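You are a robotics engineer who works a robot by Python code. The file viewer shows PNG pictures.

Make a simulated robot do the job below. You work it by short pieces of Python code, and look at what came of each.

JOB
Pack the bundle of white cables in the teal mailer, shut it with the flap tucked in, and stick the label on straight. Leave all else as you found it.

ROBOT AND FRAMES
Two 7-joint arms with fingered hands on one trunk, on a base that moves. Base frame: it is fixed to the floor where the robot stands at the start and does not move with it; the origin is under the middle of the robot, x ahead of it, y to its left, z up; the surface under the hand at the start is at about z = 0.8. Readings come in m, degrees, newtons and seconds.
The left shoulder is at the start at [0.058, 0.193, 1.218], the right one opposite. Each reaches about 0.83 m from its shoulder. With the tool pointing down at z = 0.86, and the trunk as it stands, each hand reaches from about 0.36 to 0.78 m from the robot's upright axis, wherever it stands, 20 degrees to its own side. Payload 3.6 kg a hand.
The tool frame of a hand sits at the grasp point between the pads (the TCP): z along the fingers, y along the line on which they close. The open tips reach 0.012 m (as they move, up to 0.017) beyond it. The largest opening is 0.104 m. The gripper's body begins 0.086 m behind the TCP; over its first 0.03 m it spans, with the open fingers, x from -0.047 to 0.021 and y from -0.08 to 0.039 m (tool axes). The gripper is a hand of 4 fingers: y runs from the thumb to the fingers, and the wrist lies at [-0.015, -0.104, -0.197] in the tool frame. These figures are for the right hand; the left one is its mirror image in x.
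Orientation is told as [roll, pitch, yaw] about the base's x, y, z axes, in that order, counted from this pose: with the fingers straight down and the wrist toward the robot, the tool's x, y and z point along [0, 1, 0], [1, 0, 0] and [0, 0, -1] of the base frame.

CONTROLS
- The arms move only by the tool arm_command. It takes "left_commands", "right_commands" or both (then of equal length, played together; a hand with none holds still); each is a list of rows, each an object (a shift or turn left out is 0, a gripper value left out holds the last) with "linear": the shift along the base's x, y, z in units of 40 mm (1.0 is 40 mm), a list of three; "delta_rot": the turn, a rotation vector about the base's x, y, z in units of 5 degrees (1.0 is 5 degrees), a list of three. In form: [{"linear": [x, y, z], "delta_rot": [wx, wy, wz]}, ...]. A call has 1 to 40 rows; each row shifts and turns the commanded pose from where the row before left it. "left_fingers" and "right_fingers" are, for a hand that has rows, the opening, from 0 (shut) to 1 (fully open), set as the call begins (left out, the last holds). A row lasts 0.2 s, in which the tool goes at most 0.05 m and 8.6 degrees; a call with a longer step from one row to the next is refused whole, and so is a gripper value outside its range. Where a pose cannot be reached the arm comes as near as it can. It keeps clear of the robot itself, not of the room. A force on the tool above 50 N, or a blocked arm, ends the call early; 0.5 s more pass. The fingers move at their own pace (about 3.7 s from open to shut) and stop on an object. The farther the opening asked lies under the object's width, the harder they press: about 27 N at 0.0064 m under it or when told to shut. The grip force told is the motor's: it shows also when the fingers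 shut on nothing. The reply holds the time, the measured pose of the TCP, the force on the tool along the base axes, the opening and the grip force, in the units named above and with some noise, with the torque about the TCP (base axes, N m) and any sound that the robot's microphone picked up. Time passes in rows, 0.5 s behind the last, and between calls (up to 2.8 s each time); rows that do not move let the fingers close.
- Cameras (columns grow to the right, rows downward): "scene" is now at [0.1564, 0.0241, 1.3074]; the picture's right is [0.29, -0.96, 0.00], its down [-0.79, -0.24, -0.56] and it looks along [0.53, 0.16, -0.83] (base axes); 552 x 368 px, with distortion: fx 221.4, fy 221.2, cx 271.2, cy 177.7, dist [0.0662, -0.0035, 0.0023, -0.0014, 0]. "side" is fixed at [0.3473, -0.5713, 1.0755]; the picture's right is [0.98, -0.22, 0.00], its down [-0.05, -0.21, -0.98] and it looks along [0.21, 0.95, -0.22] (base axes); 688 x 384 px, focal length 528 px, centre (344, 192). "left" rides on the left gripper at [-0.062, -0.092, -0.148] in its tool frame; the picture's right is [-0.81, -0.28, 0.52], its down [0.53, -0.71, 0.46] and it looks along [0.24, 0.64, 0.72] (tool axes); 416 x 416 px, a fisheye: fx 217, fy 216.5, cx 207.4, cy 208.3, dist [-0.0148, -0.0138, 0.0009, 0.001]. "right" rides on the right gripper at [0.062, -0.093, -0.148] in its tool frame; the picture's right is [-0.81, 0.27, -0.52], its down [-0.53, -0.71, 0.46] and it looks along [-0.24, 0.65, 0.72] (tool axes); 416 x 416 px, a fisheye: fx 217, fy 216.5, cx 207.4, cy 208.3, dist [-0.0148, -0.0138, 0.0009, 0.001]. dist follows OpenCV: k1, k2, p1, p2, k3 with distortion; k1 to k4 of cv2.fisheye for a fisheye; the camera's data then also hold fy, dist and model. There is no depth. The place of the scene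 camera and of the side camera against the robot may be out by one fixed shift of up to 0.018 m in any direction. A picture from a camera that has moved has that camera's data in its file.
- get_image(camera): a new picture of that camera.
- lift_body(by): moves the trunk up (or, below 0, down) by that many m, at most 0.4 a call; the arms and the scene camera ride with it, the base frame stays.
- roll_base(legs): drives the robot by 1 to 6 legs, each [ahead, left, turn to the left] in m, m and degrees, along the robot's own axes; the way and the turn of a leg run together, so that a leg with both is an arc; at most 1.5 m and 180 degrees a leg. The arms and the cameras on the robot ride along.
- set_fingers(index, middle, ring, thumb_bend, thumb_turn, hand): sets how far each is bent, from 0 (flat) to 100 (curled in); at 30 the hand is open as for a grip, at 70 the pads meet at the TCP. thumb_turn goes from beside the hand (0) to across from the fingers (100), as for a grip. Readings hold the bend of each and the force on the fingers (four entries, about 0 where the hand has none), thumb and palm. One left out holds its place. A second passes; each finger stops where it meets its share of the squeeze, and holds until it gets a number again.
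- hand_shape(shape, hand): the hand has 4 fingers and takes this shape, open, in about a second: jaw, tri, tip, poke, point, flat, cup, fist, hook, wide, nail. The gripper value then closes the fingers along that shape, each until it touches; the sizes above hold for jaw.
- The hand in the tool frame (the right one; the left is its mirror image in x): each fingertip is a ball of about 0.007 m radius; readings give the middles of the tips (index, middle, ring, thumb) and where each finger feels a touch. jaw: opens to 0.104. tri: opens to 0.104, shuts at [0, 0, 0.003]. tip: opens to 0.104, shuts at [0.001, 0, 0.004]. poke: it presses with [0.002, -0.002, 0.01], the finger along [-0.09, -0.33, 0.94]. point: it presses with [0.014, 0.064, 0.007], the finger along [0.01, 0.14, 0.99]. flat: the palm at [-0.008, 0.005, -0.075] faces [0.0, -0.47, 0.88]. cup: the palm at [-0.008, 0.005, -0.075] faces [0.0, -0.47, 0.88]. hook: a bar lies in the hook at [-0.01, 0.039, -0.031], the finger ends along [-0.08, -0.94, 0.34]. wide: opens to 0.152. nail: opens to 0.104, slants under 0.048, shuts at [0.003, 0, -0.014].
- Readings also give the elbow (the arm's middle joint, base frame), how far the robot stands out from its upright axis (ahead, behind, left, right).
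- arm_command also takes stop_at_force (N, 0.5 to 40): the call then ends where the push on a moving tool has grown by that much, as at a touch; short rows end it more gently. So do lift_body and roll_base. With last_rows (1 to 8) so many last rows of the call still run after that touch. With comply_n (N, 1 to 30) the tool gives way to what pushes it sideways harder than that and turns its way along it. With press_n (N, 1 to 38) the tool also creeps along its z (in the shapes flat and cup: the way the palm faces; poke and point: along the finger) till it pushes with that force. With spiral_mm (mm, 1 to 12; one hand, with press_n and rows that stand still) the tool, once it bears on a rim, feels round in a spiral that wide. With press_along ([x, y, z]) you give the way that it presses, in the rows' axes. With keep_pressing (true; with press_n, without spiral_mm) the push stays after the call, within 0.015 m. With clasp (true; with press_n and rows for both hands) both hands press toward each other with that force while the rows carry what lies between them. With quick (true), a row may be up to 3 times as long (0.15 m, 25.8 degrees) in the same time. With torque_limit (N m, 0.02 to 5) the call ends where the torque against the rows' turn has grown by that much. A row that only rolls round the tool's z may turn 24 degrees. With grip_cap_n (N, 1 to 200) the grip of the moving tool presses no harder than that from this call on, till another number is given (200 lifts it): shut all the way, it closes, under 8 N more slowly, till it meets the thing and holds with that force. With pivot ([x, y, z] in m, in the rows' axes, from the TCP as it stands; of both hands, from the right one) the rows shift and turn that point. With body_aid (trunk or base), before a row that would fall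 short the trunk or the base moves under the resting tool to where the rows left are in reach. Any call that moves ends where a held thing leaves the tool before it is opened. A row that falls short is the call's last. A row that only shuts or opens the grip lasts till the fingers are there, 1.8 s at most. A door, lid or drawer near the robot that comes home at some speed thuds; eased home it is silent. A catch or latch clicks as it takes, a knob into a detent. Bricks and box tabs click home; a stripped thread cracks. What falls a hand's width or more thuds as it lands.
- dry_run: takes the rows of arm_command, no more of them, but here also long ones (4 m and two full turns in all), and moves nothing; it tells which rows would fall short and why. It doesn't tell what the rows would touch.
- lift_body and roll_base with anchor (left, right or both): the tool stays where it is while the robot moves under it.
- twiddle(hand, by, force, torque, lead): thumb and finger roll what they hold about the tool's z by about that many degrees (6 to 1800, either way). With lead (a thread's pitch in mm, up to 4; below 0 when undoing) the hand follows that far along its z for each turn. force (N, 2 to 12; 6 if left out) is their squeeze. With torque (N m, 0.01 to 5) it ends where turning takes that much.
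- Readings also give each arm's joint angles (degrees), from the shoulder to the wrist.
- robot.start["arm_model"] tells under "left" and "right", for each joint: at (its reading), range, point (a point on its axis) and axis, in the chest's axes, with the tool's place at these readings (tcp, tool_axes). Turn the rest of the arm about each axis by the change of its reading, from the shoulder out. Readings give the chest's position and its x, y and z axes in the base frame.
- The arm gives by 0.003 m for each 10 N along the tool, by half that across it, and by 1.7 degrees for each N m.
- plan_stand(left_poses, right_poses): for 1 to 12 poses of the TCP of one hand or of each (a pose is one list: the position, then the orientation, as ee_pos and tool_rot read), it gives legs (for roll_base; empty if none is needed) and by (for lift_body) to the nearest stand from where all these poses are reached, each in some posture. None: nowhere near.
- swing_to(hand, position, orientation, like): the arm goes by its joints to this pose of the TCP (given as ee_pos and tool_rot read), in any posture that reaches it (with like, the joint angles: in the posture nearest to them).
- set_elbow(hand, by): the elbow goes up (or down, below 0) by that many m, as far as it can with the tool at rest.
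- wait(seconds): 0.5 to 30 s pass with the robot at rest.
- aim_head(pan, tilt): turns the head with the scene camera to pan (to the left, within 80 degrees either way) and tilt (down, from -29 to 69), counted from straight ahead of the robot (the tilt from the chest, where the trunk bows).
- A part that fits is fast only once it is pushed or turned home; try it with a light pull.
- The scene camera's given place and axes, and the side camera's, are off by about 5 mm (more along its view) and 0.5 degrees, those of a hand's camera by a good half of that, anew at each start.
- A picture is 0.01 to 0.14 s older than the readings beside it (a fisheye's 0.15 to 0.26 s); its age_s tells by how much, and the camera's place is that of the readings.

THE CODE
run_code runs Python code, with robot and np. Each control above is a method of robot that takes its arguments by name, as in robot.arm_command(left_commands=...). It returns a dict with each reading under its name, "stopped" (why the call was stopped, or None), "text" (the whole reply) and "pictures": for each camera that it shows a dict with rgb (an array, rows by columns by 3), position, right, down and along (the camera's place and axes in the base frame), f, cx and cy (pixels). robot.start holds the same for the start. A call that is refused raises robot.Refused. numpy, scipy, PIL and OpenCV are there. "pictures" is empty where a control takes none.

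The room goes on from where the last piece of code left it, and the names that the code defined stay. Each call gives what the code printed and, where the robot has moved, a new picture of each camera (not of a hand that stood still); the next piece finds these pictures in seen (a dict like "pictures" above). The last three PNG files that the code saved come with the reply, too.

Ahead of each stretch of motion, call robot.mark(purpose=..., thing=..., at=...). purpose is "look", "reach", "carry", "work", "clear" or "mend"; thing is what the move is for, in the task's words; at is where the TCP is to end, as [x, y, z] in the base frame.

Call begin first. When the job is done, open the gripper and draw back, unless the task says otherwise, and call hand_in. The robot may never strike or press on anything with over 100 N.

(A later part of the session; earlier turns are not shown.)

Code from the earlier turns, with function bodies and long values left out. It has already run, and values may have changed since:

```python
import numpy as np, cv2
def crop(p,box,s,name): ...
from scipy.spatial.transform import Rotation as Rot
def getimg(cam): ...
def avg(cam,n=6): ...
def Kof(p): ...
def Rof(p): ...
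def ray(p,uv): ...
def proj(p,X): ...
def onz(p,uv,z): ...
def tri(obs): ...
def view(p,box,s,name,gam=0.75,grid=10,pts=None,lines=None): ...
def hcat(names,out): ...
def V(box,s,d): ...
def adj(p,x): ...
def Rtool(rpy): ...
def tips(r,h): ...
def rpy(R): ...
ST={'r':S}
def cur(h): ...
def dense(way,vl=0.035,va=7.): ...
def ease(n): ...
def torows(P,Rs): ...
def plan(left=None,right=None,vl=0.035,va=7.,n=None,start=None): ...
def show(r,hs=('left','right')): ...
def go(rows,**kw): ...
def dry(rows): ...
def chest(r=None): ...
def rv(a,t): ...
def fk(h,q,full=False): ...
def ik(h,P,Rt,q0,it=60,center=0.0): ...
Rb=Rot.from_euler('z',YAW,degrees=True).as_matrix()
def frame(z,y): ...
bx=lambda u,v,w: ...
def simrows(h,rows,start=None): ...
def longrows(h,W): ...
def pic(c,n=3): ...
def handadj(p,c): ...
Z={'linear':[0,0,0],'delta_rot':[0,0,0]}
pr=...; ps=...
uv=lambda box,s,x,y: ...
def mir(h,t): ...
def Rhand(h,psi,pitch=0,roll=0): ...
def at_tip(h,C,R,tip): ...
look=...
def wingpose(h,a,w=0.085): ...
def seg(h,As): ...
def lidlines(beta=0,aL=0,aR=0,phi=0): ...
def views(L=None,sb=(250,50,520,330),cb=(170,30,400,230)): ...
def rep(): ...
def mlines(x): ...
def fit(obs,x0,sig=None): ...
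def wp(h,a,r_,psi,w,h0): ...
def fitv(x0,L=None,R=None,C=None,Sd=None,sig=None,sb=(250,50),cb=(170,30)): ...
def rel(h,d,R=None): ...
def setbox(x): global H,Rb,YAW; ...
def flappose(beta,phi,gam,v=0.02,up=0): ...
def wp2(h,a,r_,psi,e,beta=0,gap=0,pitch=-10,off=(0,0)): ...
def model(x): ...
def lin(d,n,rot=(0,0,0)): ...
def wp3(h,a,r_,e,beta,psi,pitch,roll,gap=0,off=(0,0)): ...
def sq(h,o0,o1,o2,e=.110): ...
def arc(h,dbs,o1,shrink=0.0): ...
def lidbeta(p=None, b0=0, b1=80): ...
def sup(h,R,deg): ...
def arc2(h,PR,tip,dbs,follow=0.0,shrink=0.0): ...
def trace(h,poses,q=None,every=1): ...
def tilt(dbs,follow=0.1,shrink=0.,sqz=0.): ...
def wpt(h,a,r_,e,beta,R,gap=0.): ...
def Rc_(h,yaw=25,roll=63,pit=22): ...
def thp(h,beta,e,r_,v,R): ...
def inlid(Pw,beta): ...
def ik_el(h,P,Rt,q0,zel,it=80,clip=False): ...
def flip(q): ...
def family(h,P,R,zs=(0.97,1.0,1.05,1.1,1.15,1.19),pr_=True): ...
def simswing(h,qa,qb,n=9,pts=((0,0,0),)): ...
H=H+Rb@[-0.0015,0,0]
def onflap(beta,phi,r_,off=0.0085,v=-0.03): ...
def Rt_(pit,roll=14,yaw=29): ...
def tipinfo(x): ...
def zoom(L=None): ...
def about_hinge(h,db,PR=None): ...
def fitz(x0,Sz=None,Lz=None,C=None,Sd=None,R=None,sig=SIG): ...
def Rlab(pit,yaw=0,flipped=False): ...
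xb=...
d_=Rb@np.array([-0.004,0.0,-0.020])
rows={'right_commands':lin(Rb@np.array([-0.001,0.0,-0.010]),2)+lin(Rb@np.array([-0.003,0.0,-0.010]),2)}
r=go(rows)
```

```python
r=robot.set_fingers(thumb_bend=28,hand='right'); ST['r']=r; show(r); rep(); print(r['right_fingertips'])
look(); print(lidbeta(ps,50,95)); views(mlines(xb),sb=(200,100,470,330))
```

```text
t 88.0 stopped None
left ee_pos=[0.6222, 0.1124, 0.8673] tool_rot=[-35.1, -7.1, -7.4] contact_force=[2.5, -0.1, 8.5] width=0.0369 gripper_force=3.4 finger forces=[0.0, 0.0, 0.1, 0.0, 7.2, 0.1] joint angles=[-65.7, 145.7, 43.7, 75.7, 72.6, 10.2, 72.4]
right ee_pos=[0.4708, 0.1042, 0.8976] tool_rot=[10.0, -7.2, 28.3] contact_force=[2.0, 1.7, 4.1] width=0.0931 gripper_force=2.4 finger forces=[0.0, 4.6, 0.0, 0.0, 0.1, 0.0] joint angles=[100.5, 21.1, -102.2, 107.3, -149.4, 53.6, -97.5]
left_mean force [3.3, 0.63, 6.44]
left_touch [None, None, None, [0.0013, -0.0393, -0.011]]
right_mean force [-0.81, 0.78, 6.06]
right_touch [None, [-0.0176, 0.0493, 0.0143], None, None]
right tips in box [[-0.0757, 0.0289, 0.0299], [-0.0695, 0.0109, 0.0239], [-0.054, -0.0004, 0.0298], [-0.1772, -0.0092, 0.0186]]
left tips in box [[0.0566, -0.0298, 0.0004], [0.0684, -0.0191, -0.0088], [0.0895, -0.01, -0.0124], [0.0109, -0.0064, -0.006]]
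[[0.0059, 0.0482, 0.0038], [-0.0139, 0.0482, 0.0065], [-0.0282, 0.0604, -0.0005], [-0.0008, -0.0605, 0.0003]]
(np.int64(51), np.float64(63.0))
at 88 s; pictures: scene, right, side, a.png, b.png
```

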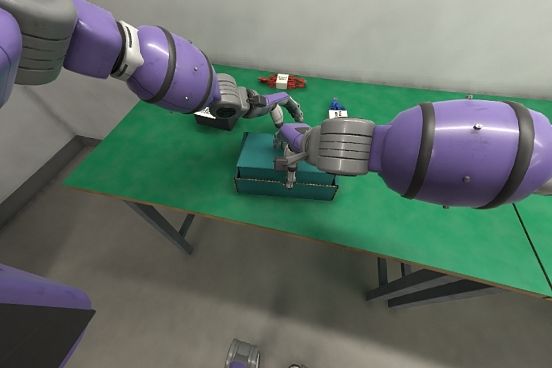

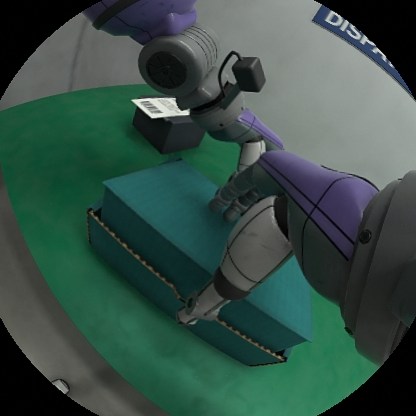

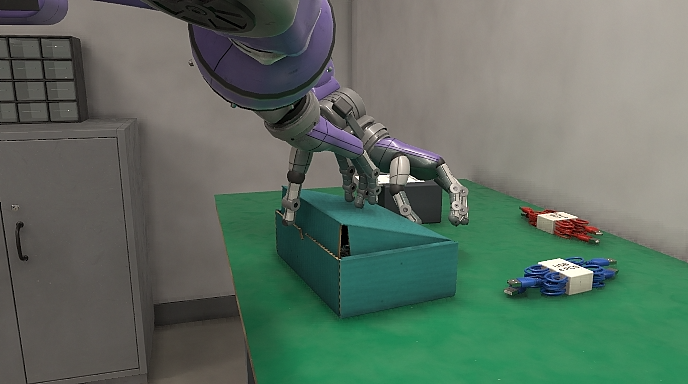

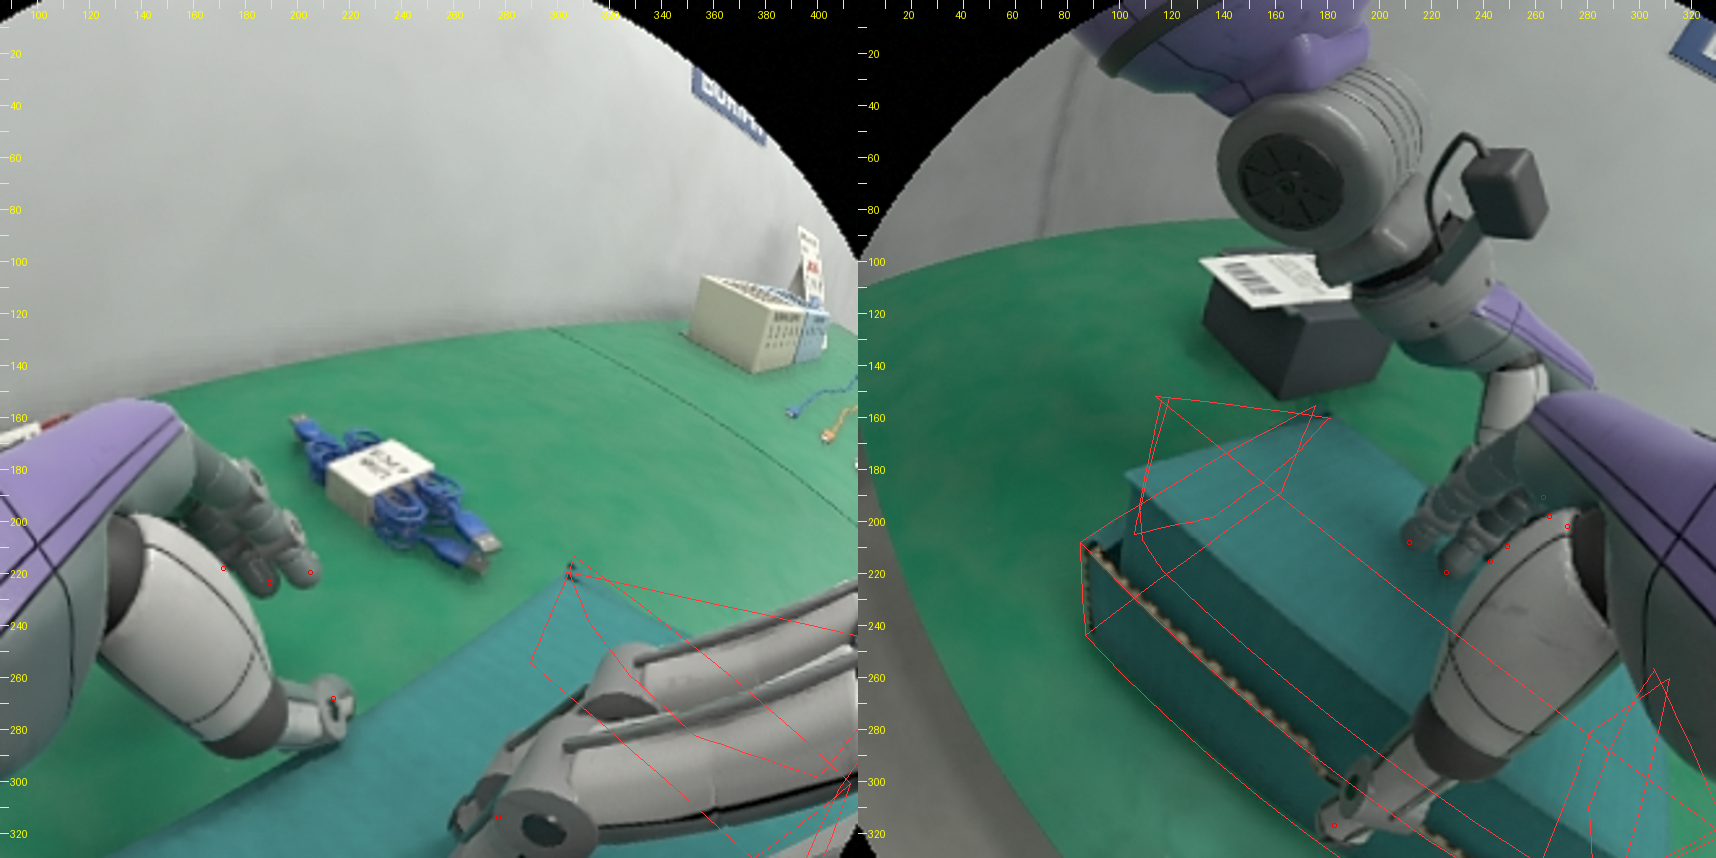

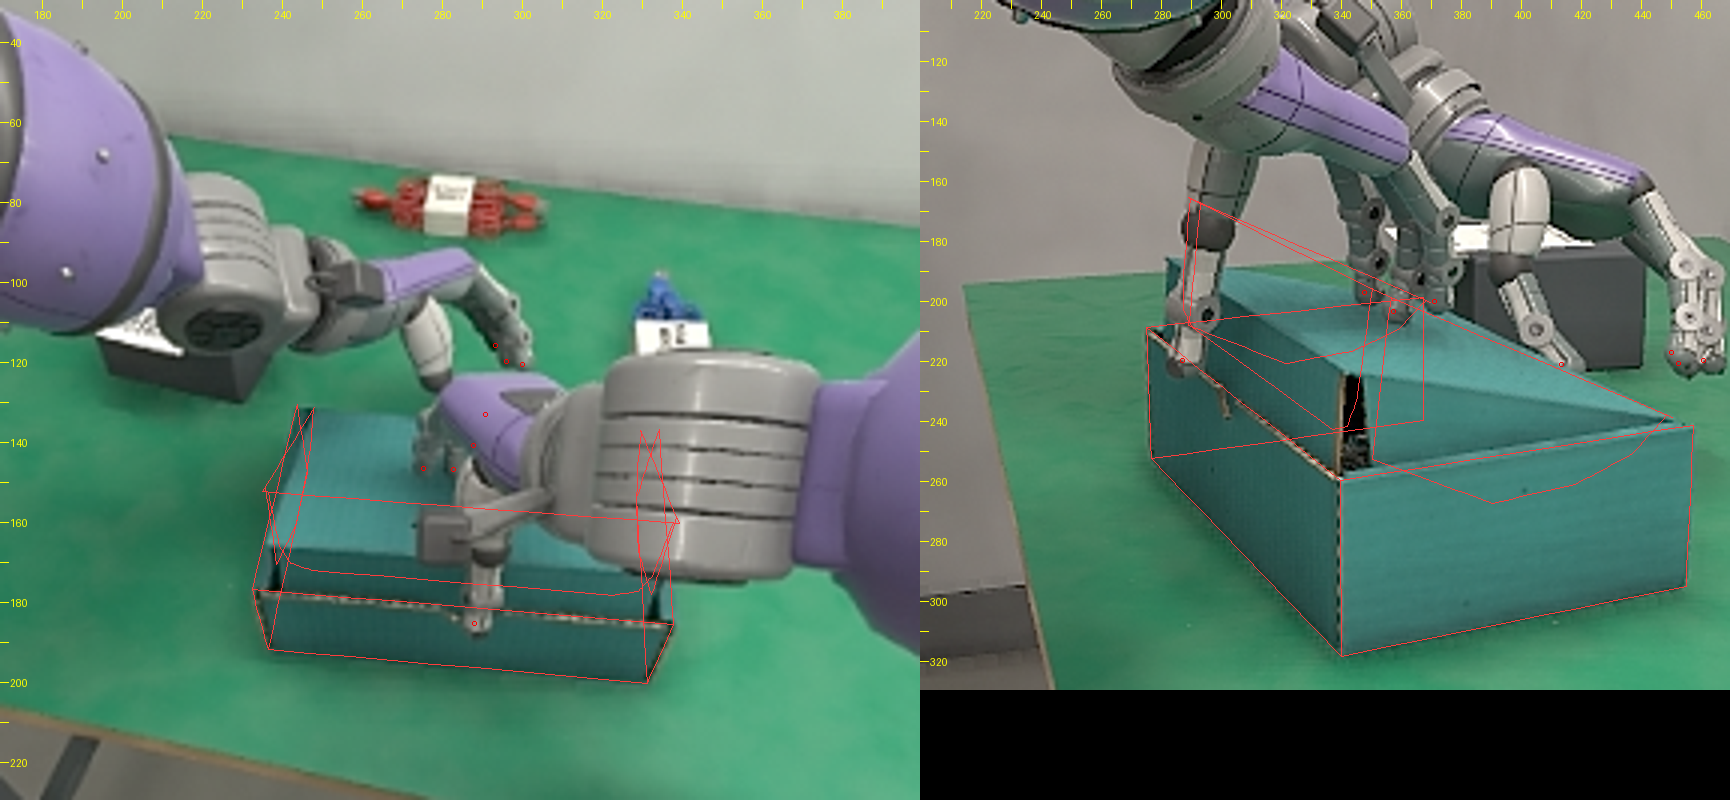

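```python
MT=np.array(ST['r']['right_fingertips'][1])
Rn=Rot.from_rotvec(np.radians(5)*Rb[:,1]).as_matrix()@cur('right')[1]
wr=[at_tip('right',(-0.108,0.006,0.005),Rn,MT)]
rows=plan(right=wr,vl=0.01); d=dry(rows)
if 'every row' in d['text']:
    robot.mark(purpose='work',thing='lid of the teal mailer',at=list(map(float,wr[-1][0])))
    r=go(rows); rep(); print(r['right_fingertips'],r['left_finger forces'])
    x90=np.array(xb); x90[6]=90; x90[9]=90
    look(); views(None,sb=(250,160,470,330))
```

```text
6 rows: every row is in reach
right fingertips at the last pose, as now bent (base frame): [[0.472, 0.119, 0.879], [0.481, 0.102, 0.873], [0.499, 0.095, 0.877], [0.38, 0.062, 0.878]]
t 89.7 stopped None
right ee_pos=[0.4326, 0.0894, 0.8806] tool_rot=[11.2, -1.9, 27.6] contact_force=[-1.0, -1.0, 0.3] width=0.094 gripper_force=0.3 finger forces=[0.0, 0.0, 0.8, 0.0, 0.0, 0.0] joint angles=[99.1, 23.3, -103.3, 112.3, -147.1, 56.2, -96.2]
left_touch [None, None, None, [0.0025, -0.0379, -0.0112]]
right_touch [None, None, [-0.0321, 0.0635, 0.0062], None]
right joints allow a turn about the tool's z of [340.0, -40.0]
right tips in box [[-0.1153, 0.0215, 0.0079], [-0.1092, 0.0116, 0.0088], [-0.0945, -0.008, 0.0066], [-0.2182, -0.0156, 0.0071]]
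left tips in box [[0.0568, -0.0297, -0.0], [0.0687, -0.019, -0.0092], [0.0897, -0.01, -0.0128], [0.0111, -0.0062, -0.0064]]
[[0.0056, 0.0486, 0.0045], [-0.0053, 0.0518, 0.0015], [-0.0282, 0.0604, -0.0005], [-0.0008, -0.0605, 0.0003]] [0.0, 0.0, 0.0, 0.0, 6.5, 0.1]
at 90 s; pictures: scene, right, side, a.png, b.png
```

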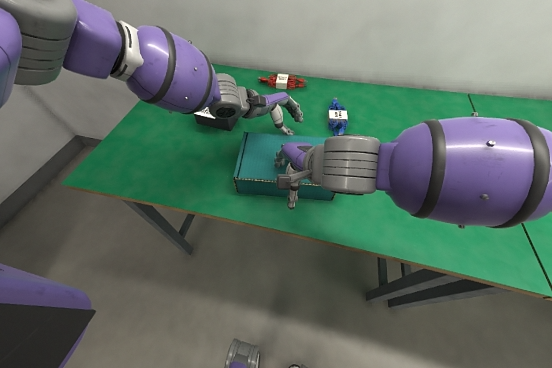

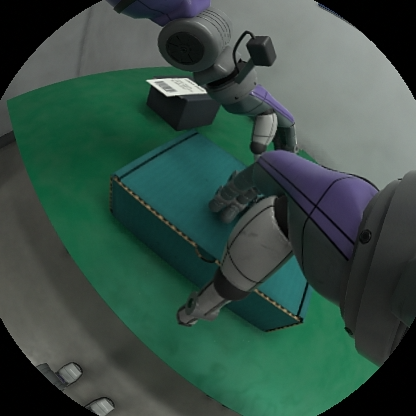

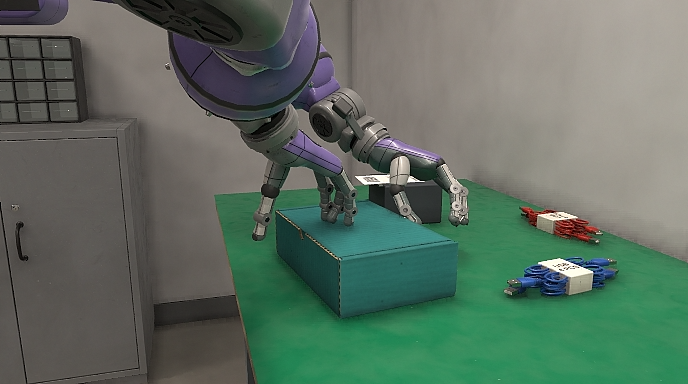

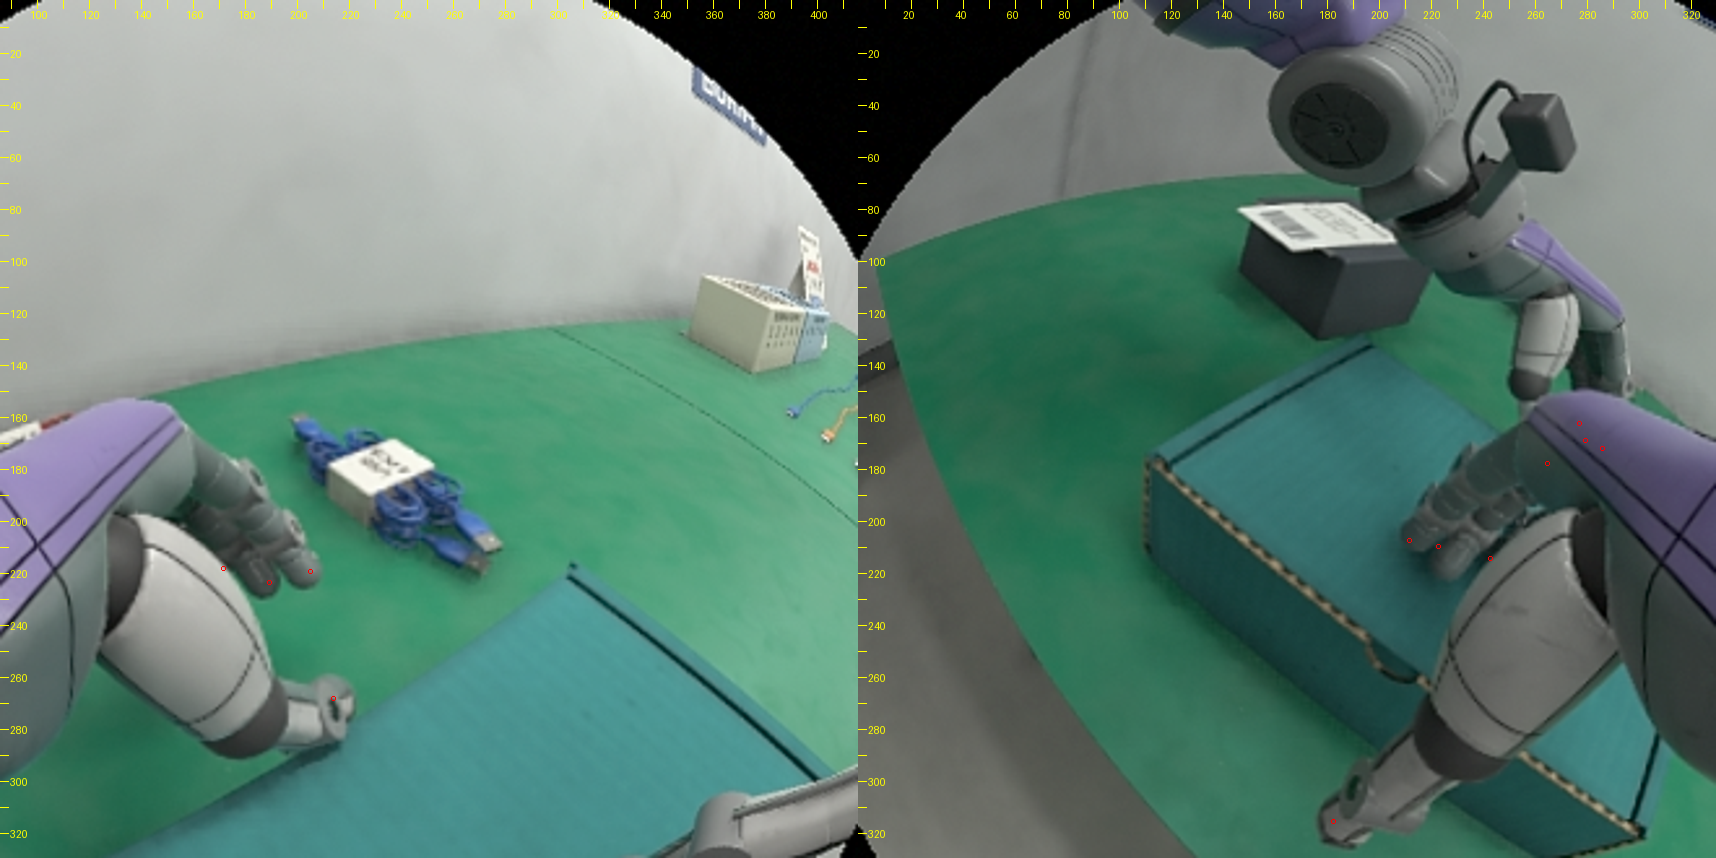

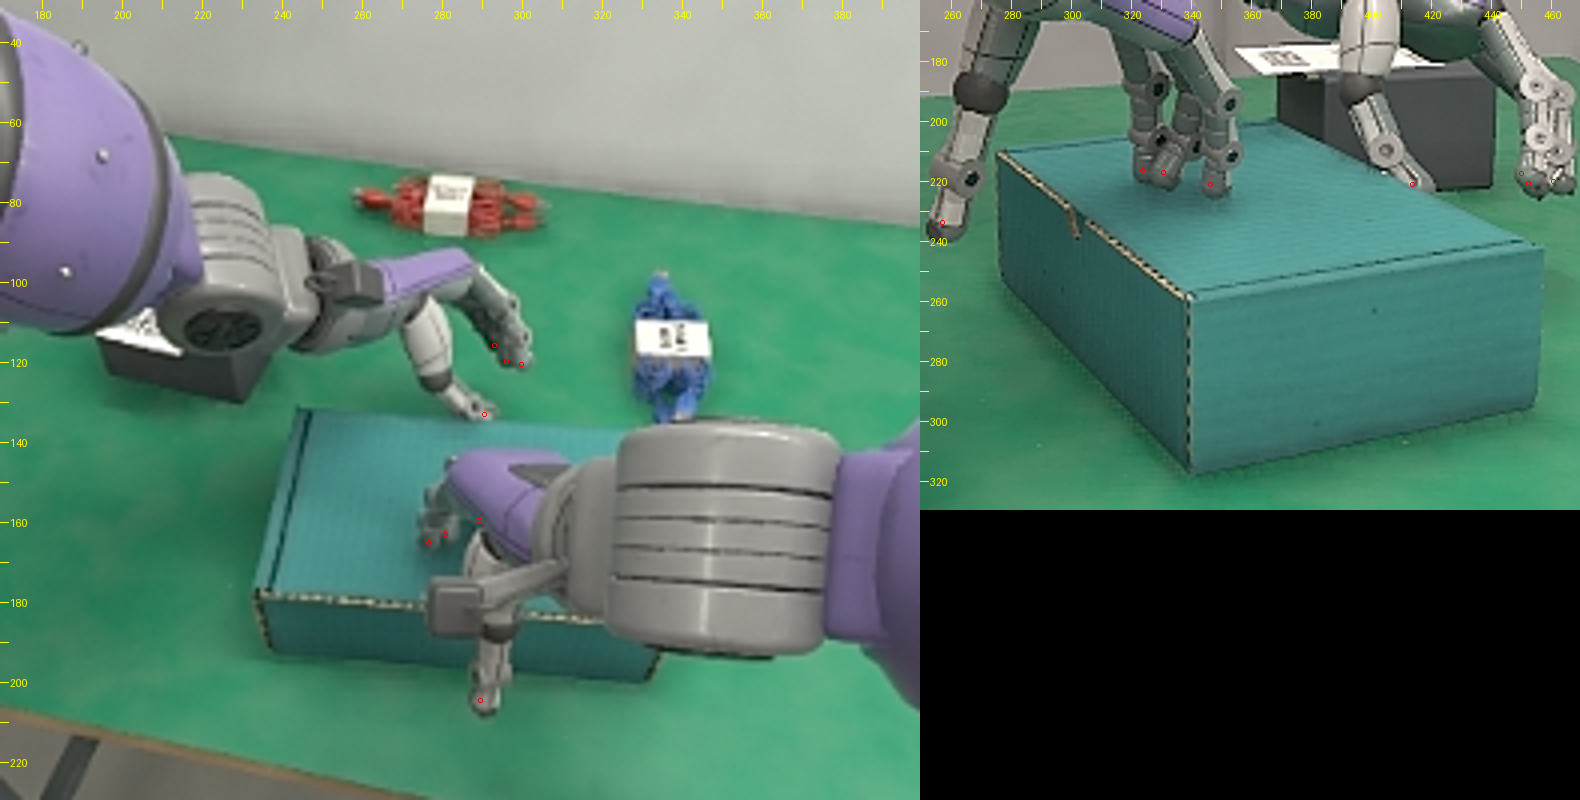

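```python
print([l for l in ST['r']['text'].split('\n') if 'sound' in l or 'click' in l or 'heard' in l])
rows={'right_commands':lin([0,0,-0.0035],1)+[Z]}
r=go(rows); rep()
look(); views(None,sb=(250,160,470,330)); view(ps,(265,185,465,275),8,'c.png')
```

```text
[]
t 90.6 stopped None
right ee_pos=[0.4359, 0.092, 0.8822] tool_rot=[11.4, -2.6, 27.9] contact_force=[1.7, 1.6, 5.6] width=0.0941 gripper_force=2.6 finger forces=[0.0, 5.7, 0.0, 0.1, 0.0, 0.0] joint angles=[99.0, 23.1, -103.2, 111.8, -147.5, 55.5, -96.4]
left_touch [None, None, None, [0.0035, -0.0367, -0.0112]]
right_touch [None, [-0.0181, 0.0447, 0.013], None, None]
right joints allow a turn about the tool's z of [340.0, -50.0]
right tips in box [[-0.1132, 0.0244, 0.0101], [-0.1108, 0.0047, 0.0057], [-0.0907, -0.0057, 0.0089], [-0.2137, -0.0122, 0.0071]]
left tips in box [[0.0568, -0.0296, -0.0], [0.0687, -0.0189, -0.0092], [0.0897, -0.0098, -0.0128], [0.0111, -0.0063, -0.0064]]
at 91 s; pictures: scene, side, a.png, b.png, c.png
```

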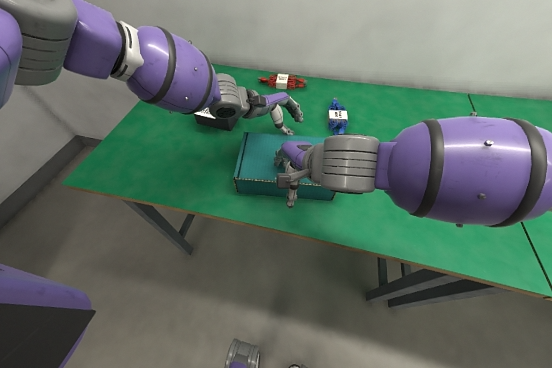

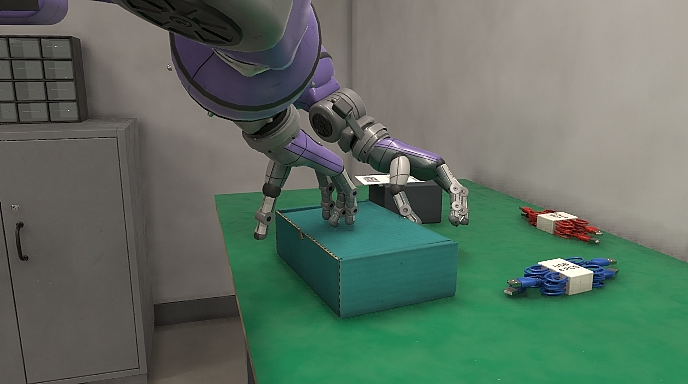

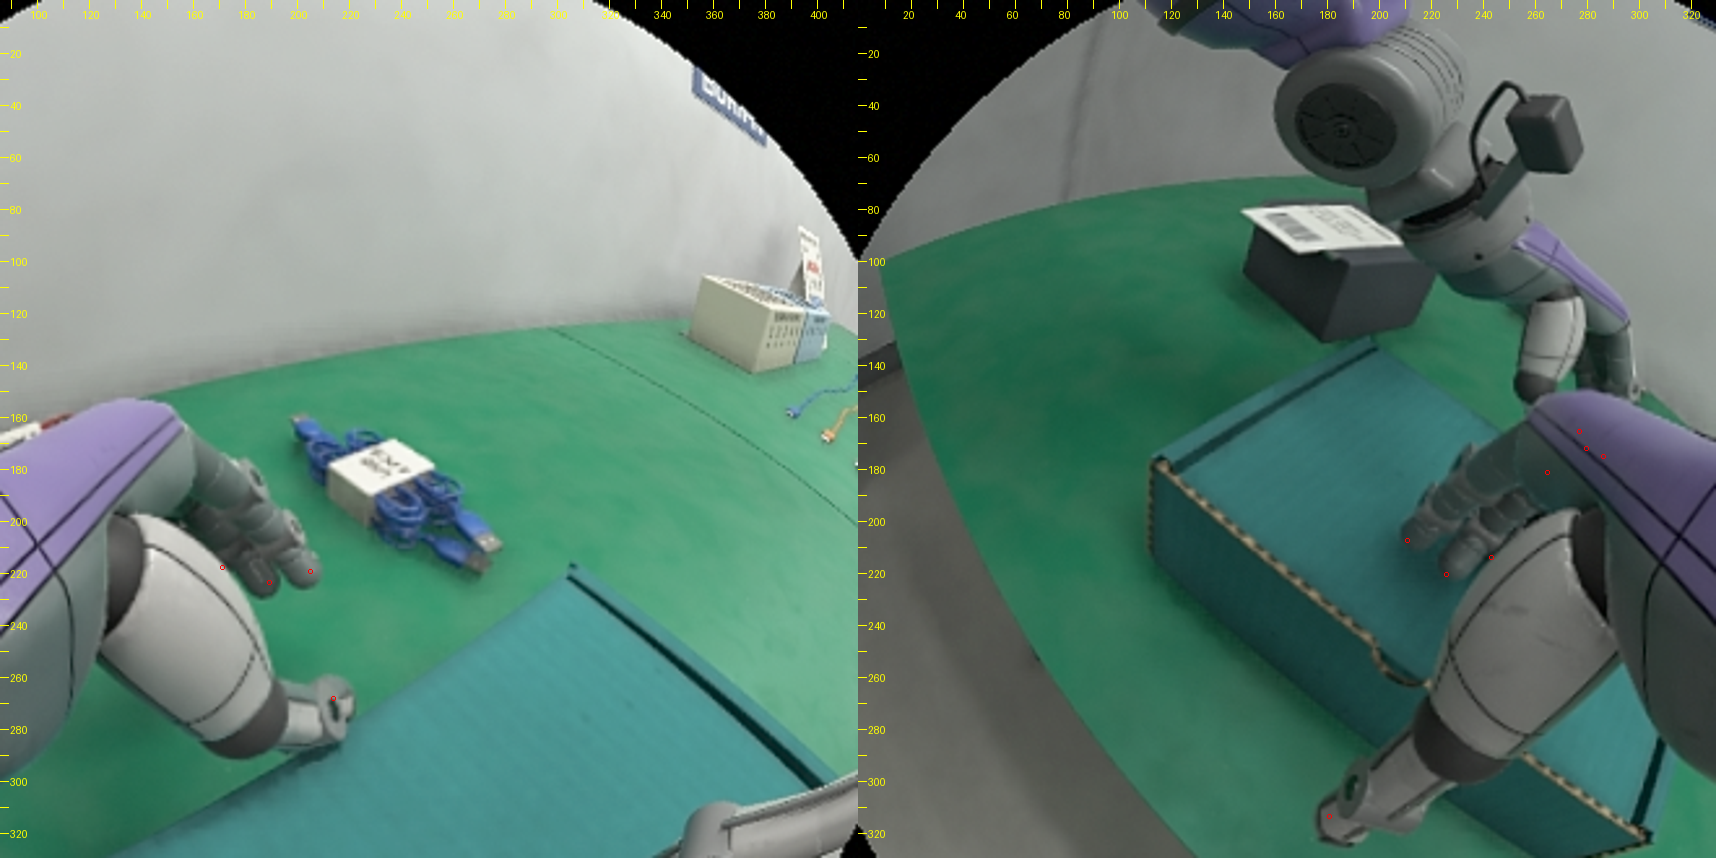

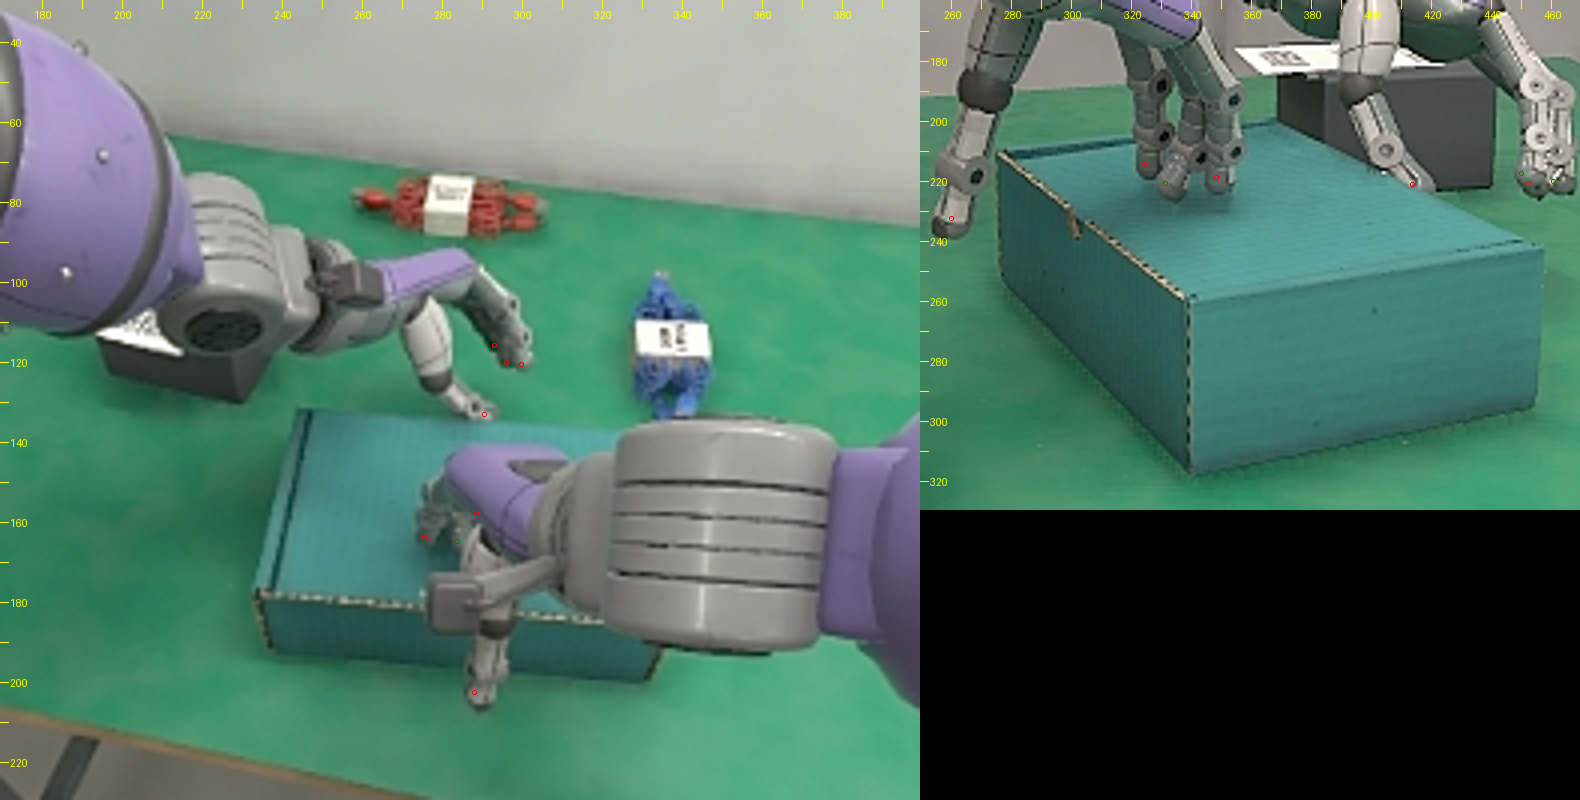

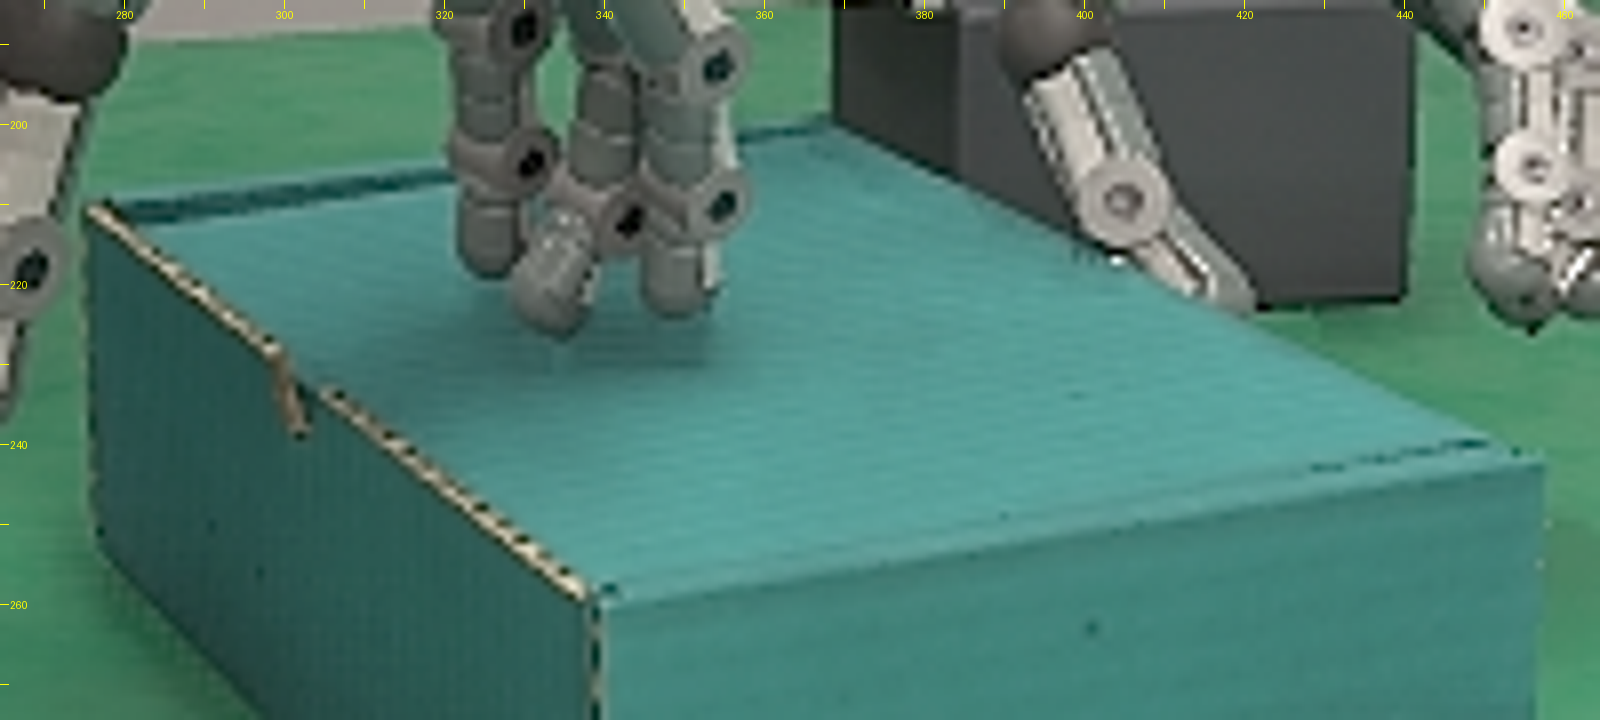

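```python
IT=np.array([0.006,0.0487,0.004])
RP=Rhand('right',62,8,0)
print(rpy(RP), RP.round(2))
wr=[rel('right',(0,0,0.02)), at_tip('right',(-0.035,-0.065,0.05),RP,IT)]
for P2,R2 in [(np.array([0.585,0.19,0.97]),Rc_('left',10,25,25)),(np.array([0.56,0.26,0.98]),Rc_('left',8,20,30)),(np.array([0.53,0.33,0.99]),Rc_('left',10,15,35))]:
    wl=[rel('left',(0.002,0.01,0.03)),(P2,R2)]
    rows=plan(left=wl,right=wr); d=dry(rows)
    qa=trace('left',simrows('left',rows),every=20)
    fam=family('left',np.array([.535,.372,.93]),Rlab(34),zs=(0.97,1.0,1.05,1.1))
    for z in (1.05,):
        qb=flip(fam[z])
        for t in np.linspace(0,1,9):
            P,R,pp_,_=fk('left',qa*(1-t)+qb*t,True);print('   ',round(t,2),P.round(3),rpy(R).round(0),'wrist',pp_[5].round(2),'elbow',pp_[3].round(2))
trace('right',simrows('right',rows),every=20)
```

```text
[ 0.      8.     73.4841] [[-0.96  0.28 -0.04]
 [ 0.28  0.95 -0.13]
 [ 0.   -0.14 -0.99]]
10 rows: right hand would fall short: row 8, 9, 10 (row 8: joint 7 at its end (1 is at the shoulder); short by 0.02 m and 4.0 degrees; another posture of the arm reaches the last pose; with body_aid the robot looks for a place from which the rows are in reach)
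left fingertips at the last pose, as now bent (base frame): [[0.614, 0.185, 0.979], [0.622, 0.201, 0.976], [0.638, 0.218, 0.981], [0.567, 0.191, 0.958]]
right fingertips at the last pose, as now bent (base frame): [[0.566, 0.047, 0.915], [0.583, 0.037, 0.915], [0.602, 0.049, 0.917], [0.541, -0.057, 0.935]]
   [-64. 145.  43.  77.  72.  10.  73.] 0.0 [0.33 0.35 1.21]
   [-66. 117.  65. 111.   2. -30. 113.] 0.0 [0.23 0.46 1.21]
    0.97 [  9.  37.   8. 104. -86.  -3. 123.] [ 94.   3. -57.]
    1.0 [  8.  46.   0. 104. -85. -13. 129.] [ 95.  13. -51.]
    1.05 [ 11.  59. -14. 104. -80. -27. 135.] [100.  27. -45.]
    1.1 [ 24.  71. -37. 104. -74. -41. 140.] [106.  41. -40.]
    0.0 [0.585 0.19  0.97 ] [-20. -25.   0.] wrist [0.41 0.27 1.09] elbow [0.23 0.46 1.21]
    0.12 [0.565 0.261 0.959] [-11. -21.  -6.] wrist [0.4  0.33 1.1 ] elbow [0.19 0.48 1.22]
    0.25 [0.541 0.316 0.956] [ -6. -20. -10.] wrist [0.39 0.38 1.1 ] elbow [0.15 0.49 1.23]
    0.38 [0.519 0.353 0.955] [ -5. -22. -13.] wrist [0.36 0.42 1.1 ] elbow [0.11 0.5  1.22]
    0.5 [0.505 0.375 0.955] [ -4. -28. -14.] wrist [0.33 0.45 1.08] elbow [0.08 0.5  1.2 ]
    0.62 [0.501 0.386 0.955] [ -3. -36. -14.] wrist [0.31 0.46 1.05] elbow [0.05 0.5  1.17]
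    0.75 [0.506 0.389 0.952] [ -2. -45. -11.] wrist [0.3  0.45 1.02] elbow [0.04 0.49 1.13]
    0.88 [0.518 0.386 0.945] [ -1. -52.  -6.] wrist [0.3  0.43 0.98] elbow [0.04 0.48 1.09]
    1.0 [0.535 0.372 0.93 ] [  0. -56.  -0.] wrist [0.31 0.39 0.95] elbow [0.05 0.46 1.05]
10 rows: right hand would fall short: row 8, 9, 10 (row 8: joint 7 at its end (1 is at the shoulder); short by 0.02 m and 4.0 degrees; another posture of the arm reaches the last pose; with body_aid the robot looks for a place from which the rows are in reach)
left fingertips at the last pose, as now bent (base frame): [[0.589, 0.256, 0.991], [0.596, 0.272, 0.99], [0.61, 0.29, 0.998], [0.543, 0.261, 0.966]]
right fingertips at the last pose, as now bent (base frame): [[0.566, 0.047, 0.915], [0.583, 0.037, 0.915], [0.602, 0.049, 0.917], [0.541, -0.057, 0.935]]
   [-64. 145.  43.  77.  72.  10.  73.] 0.0 [0.33 0.35 1.21]
   [-66. 106.  64. 117.  -7. -31. 112.] 0.0 [0.17 0.49 1.21]
    0.97 [  9.  37.   8. 104. -86.  -3. 123.] [ 94.   3. -57.]
    1.0 [  8.  46.   0. 104. -85. -13. 129.] [ 95.  13. -51.]
    1.05 [ 11.  59. -14. 104. -80. -27. 135.] [100.  27. -45.]
    1.1 [ 24.  71. -37. 104. -74. -41. 140.] [106.  41. -40.]
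    0.0 [0.56 0.26 0.98] [-15. -30.   2.] wrist [0.37 0.32 1.09] elbow [0.17 0.49 1.21]
    0.12 [0.536 0.311 0.96 ] [ -7. -24.  -4.] wrist [0.36 0.36 1.09] elbow [0.14 0.5  1.21]
    0.25 [0.511 0.346 0.948] [ -4. -22.  -8.] wrist [0.35 0.4  1.09] elbow [0.1  0.5  1.21]
    0.38 [0.492 0.365 0.943] [ -4. -23. -12.] wrist [0.33 0.43 1.08] elbow [0.08 0.5  1.2 ]
    0.5 [0.485 0.373 0.942] [ -4. -29. -14.] wrist [0.31 0.45 1.06] elbow [0.05 0.5  1.18]
    0.62 [0.487 0.376 0.944] [ -4. -37. -14.] wrist [0.3  0.45 1.04] elbow [0.04 0.5  1.15]
    0.75 [0.499 0.377 0.945] [ -3. -46. -11.] wrist [0.29 0.44 1.01] elbow [0.03 0.49 1.12]
    0.88 [0.515 0.377 0.942] [ -2. -53.  -6.] wrist [0.3  0.42 0.98] elbow [0.03 0.47 1.08]
    1.0 [0.535 0.372 0.93 ] [  0. -56.  -0.] wrist [0.31 0.39 0.95] elbow [0.05 0.46 1.05]
10 rows: right hand would fall short: row 8, 9, 10 (row 8: joint 7 at its end (1 is at the shoulder); short by 0.02 m and 4.0 degrees; another posture of the arm reaches the last pose; with body_aid the robot looks for a place from which the rows are in reach)
left fingertips at the last pose, as now bent (base frame): [[0.558, 0.325, 1.002], [0.564, 0.341, 1.004], [0.578, 0.359, 1.015], [0.514, 0.332, 0.975]]
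right fingertips at the last pose, as now bent (base frame): [[0.566, 0.047, 0.915], [0.583, 0.037, 0.915], [0.602, 0.049, 0.917], [0.541, -0.057, 0.935]]
   [-63. 145.  42.  78.  72.  10.  74.] 0.0 [0.32 0.36 1.21]
   [-66.  93.  64. 119. -17. -26. 110.] 0.0 [0.1 0.5 1.2]
    0.97 [  9.  37.   8. 104. -86.  -3. 123.] [ 94.   3. -57.]
    1.0 [  8.  46.   0. 104. -85. -13. 129.] [ 95.  13. -51.]
    1.05 [ 11.  59. -14. 104. -80. -27. 135.] [100.  27. -45.]
    1.1 [ 24.  71. -37. 104. -74. -41. 140.] [106.  41. -40.]
    0.0 [0.53 0.33 0.99] [ -8. -34.  -1.] wrist [0.34 0.37 1.09] elbow [0.1 0.5 1.2]
    0.12 [0.506 0.361 0.965] [ -3. -28.  -5.] wrist [0.32 0.4  1.09] elbow [0.08 0.5  1.2 ]
    0.25 [0.485 0.377 0.948] [ -2. -26.  -9.] wrist [0.31 0.43 1.08] elbow [0.06 0.5  1.19]
    0.38 [0.472 0.381 0.939] [ -3. -27. -12.] wrist [0.3  0.44 1.07] elbow [0.04 0.5  1.18]
    0.5 [0.47  0.378 0.937] [ -4. -33. -14.] wrist [0.29 0.45 1.05] elbow [0.03 0.5  1.16]
    0.62 [0.479 0.374 0.94 ] [ -4. -40. -13.] wrist [0.28 0.45 1.02] elbow [0.02 0.49 1.13]
    0.75 [0.494 0.373 0.943] [ -3. -48. -11.] wrist [0.29 0.44 1.  ] elbow [0.02 0.48 1.1 ]
    0.88 [0.514 0.374 0.941] [ -2. -54.  -6.] wrist [0.3  0.42 0.97] elbow [0.03 0.47 1.08]
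    1.0 [0.535 0.372 0.93 ] [  0. -56.  -0.] wrist [0.31 0.39 0.95] elbow [0.05 0.46 1.05]
   [ 101.   23. -102.  113. -145.   57.  -97.] 0.0 [ 0.35 -0.29  1.15]
   [ 101.   21.  -82.   71.  -90.   63. -172.] 0.1818 [ 0.35 -0.28  1.15]
at 91 s; pictures: scene, side
```

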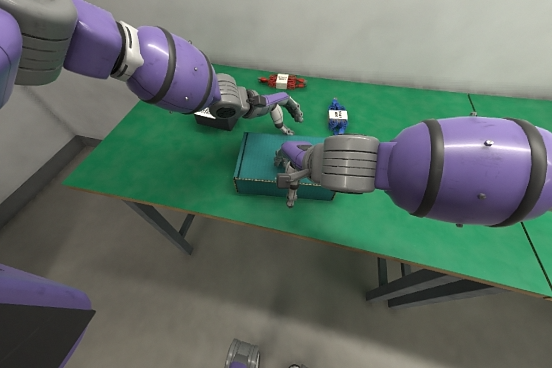

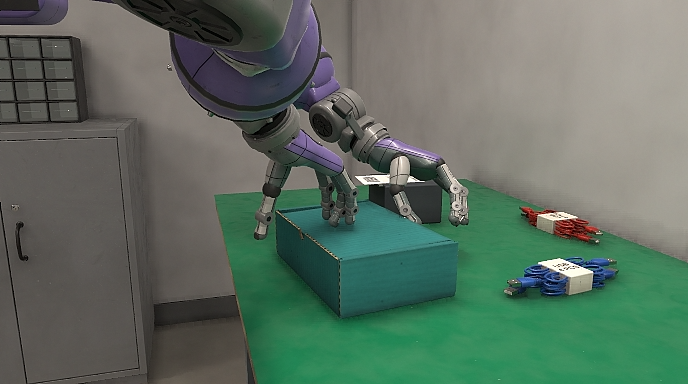

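```python
PT=np.array([0.014,0.063,0.0])
for yaw,pit,roll in [(45,0,0),(45,-15,0),(55,-20,0),(60,-30,0),(40,-10,10),(35,-5,20),(45,-15,10)]:
    RP=Rhand('right',yaw,pit,roll)
    wr=[rel('right',(0,0,0.02)), at_tip('right',(-0.035,-0.065,0.05),RP,PT), at_tip('right',(-0.03,0,0.03),RP,PT),at_tip('right',(-0.03,0,0.008),RP,PT),at_tip('right',(-0.13,0,0.008),RP,PT)]
    rows=plan(right=wr); t=robot.dry_run(**rows)['text']
    P,R=wr[3]
    print(yaw,pit,roll,'wrist',((P+R@[-.015,-.104,-.197]-H)@Rb).round(3),'cam',((P+R@[.062,-.092,-.148]-H)@Rb).round(3),t[:110].replace('\n',' '))
    trace('right',simrows('right',plan(right=wr[:4])),every=50)
```

```text
45 0 0 wrist [-0.128 -0.139  0.205] cam [-0.174 -0.076  0.156] every row is in reach right fingertips at the last pose, as now bent (base frame): [[0.458, 0.075, 0.869], [0.
   [ 101.   23. -102.  113. -145.   57.  -97.] 0.0 [ 0.35 -0.29  1.15]
   [ 114.   18. -117.   85. -100.   27. -161.] 0.0 [ 0.36 -0.27  1.2 ]
45 -15 0 wrist [-0.16  -0.171  0.155] cam [-0.197 -0.099  0.111] every row is in reach right fingertips at the last pose, as now bent (base frame): [[0.459, 0.077, 0.865], [0.
   [ 101.   23. -102.  113. -145.   57.  -97.] 0.0 [ 0.35 -0.29  1.15]
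   [ 104.   26. -112.   90. -136.   15. -138.] 0.0 [ 0.34 -0.31  1.16]
55 -20 0 wrist [-0.135 -0.2    0.136] cam [-0.182 -0.133  0.094] every row is in reach right fingertips at the last pose, as now bent (base frame): [[0.462, 0.078, 0.864], [0.
   [ 101.   23. -102.  113. -145.   57.  -97.] 0.0 [ 0.35 -0.29  1.15]
   [ 112.   20. -131.   81. -125.  -10. -143.] 0.0 [ 0.36 -0.28  1.19]
60 -30 0 wrist [-0.126 -0.225  0.095] cam [-0.176 -0.156  0.059] every row is in reach right fingertips at the last pose, as now bent (base frame): [[0.464, 0.08, 0.862], [0.4
   [ 101.   23. -102.  113. -145.   57.  -97.] 0.0 [ 0.35 -0.29  1.15]
   [ 101.   23. -120.   71. -147.  -22. -133.] 0.0 [ 0.34 -0.29  1.14]
40 -10 10 wrist [-0.141 -0.175  0.165] cam [-0.181 -0.099  0.133] every row is in reach right fingertips at the last pose, as now bent (base frame): [[0.457, 0.077, 0.865], [0.
   [ 101.   23. -102.  113. -145.   57.  -97.] 0.0 [ 0.35 -0.29  1.15]
   [ 105.   25. -111.   86. -101.   17. -161.] 0.0 [ 0.35 -0.3   1.16]
35 -5 20 wrist [-0.125 -0.182  0.168] cam [-0.164 -0.101  0.149] every row is in reach right fingertips at the last pose, as now bent (base frame): [[0.454, 0.078, 0.865], [0.
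   [ 101.   23. -102.  113. -145.   57.  -97.] 0.0 [ 0.35 -0.29  1.15]
   [  91.   26.  -89.   82.  -94.   34. -172.] 0.0024 [ 0.33 -0.3   1.11]
45 -15 10 wrist [-0.134 -0.193  0.147] cam [-0.179 -0.119  0.117] every row is in reach right fingertips at the last pose, as now bent (base frame): [[0.459, 0.078, 0.864], [0.
   [ 101.   23. -102.  113. -145.   57.  -97.] 0.0 [ 0.35 -0.29  1.15]
   [ 118.   16. -138.   82. -116.  -10. -133.] 0.0 [ 0.36 -0.26  1.22]
at 91 s; pictures: scene, side
```

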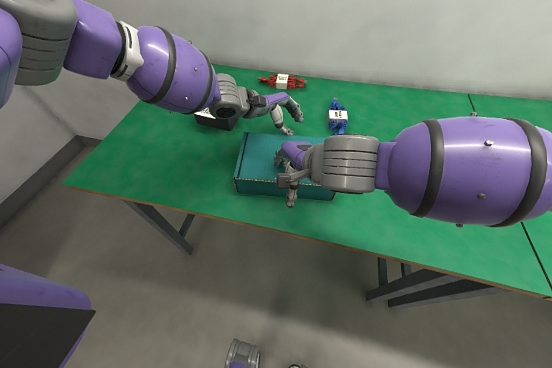

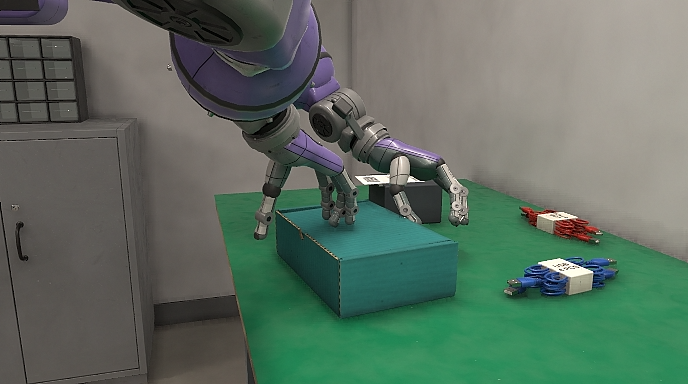

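```python
RP=Rhand('right',42,2,-3)
wr=[rel('right',(0.003,-0.003,0.025)), at_tip('right',(-0.045,-0.075,0.05),RP,IT)]
wl=[rel('left',(0.003,0.008,0.03)),(np.array([0.575,0.19,0.965]),Rc_('left',12,25,22))]
print(robot.dry_run(**plan(right=wr+[at_tip('right',(-0.03,0,0.03),RP,IT),at_tip('right',(-0.03,0,0.006),RP,IT),at_tip('right',(-0.13,0,0.004),RP,IT)]))['text'][:150])
rows=plan(left=wl,right=wr); d=dry(rows)
if 'every row' in d['text']:
    robot.mark(purpose='clear',thing='teal mailer',at=list(map(float,wl[-1][0])))
    r=go(rows); rep()
    look(); views(None,sb=(250,160,470,330)); view(ps,(265,160,465,275),8,'c.png')
```

```text
every row is in reach
right fingertips at the last pose, as now bent (base frame): [[0.46, 0.092, 0.869], [0.472, 0.077, 0.869], [0.494, 0.081, 0.874]
7 rows: every row is in reach
left fingertips at the last pose, as now bent (base frame): [[0.605, 0.184, 0.972], [0.613, 0.199, 0.969], [0.63, 0.216, 0.973], [0.556, 0.192, 0.953]]
right fingertips at the last pose, as now bent (base frame): [[0.558, 0.035, 0.915], [0.571, 0.021, 0.915], [0.592, 0.025, 0.92], [0.498, -0.054, 0.924]]
t 92.7 stopped None
left ee_pos=[0.5773, 0.1919, 0.9633] tool_rot=[-20.1, -21.5, -1.5] contact_force=[-0.5, -0.1, -0.1] width=0.0419 gripper_force=0.0 finger forces=[0.0, 0.0, 0.0, 0.0, 0.1, 0.0] joint angles=[-33.4, 141.6, 14.5, 111.4, 150.9, 34.4, -6.1]
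right ee_pos=[0.5358, -0.0091, 0.9196] tool_rot=[-2.7, 3.0, 52.8] contact_force=[-0.2, 0.3, 0.8] width=0.0948 gripper_force=0.0 finger forces=[0.0, 0.0, 0.0, 0.0, 0.0, 0.0] joint angles=[117.9, 29.0, -113.1, 95.4, -103.4, 36.7, -158.9]
left joints allow a turn about the tool's z of [20.0, -10.0]
right joints allow a turn about the tool's z of [170.0, 0.0]
right tips in box [[-0.0477, -0.0792, 0.0411], [-0.0353, -0.0901, 0.0436], [-0.0149, -0.0964, 0.0473], [-0.1249, -0.155, 0.0504]]
left tips in box [[0.0287, 0.0603, 0.1021], [0.0405, 0.0741, 0.0989], [0.0596, 0.0865, 0.1035], [-0.0216, 0.0784, 0.0809]]
at 93 s; pictures: scene, right, left, side, a.png, b.png, c.png
```

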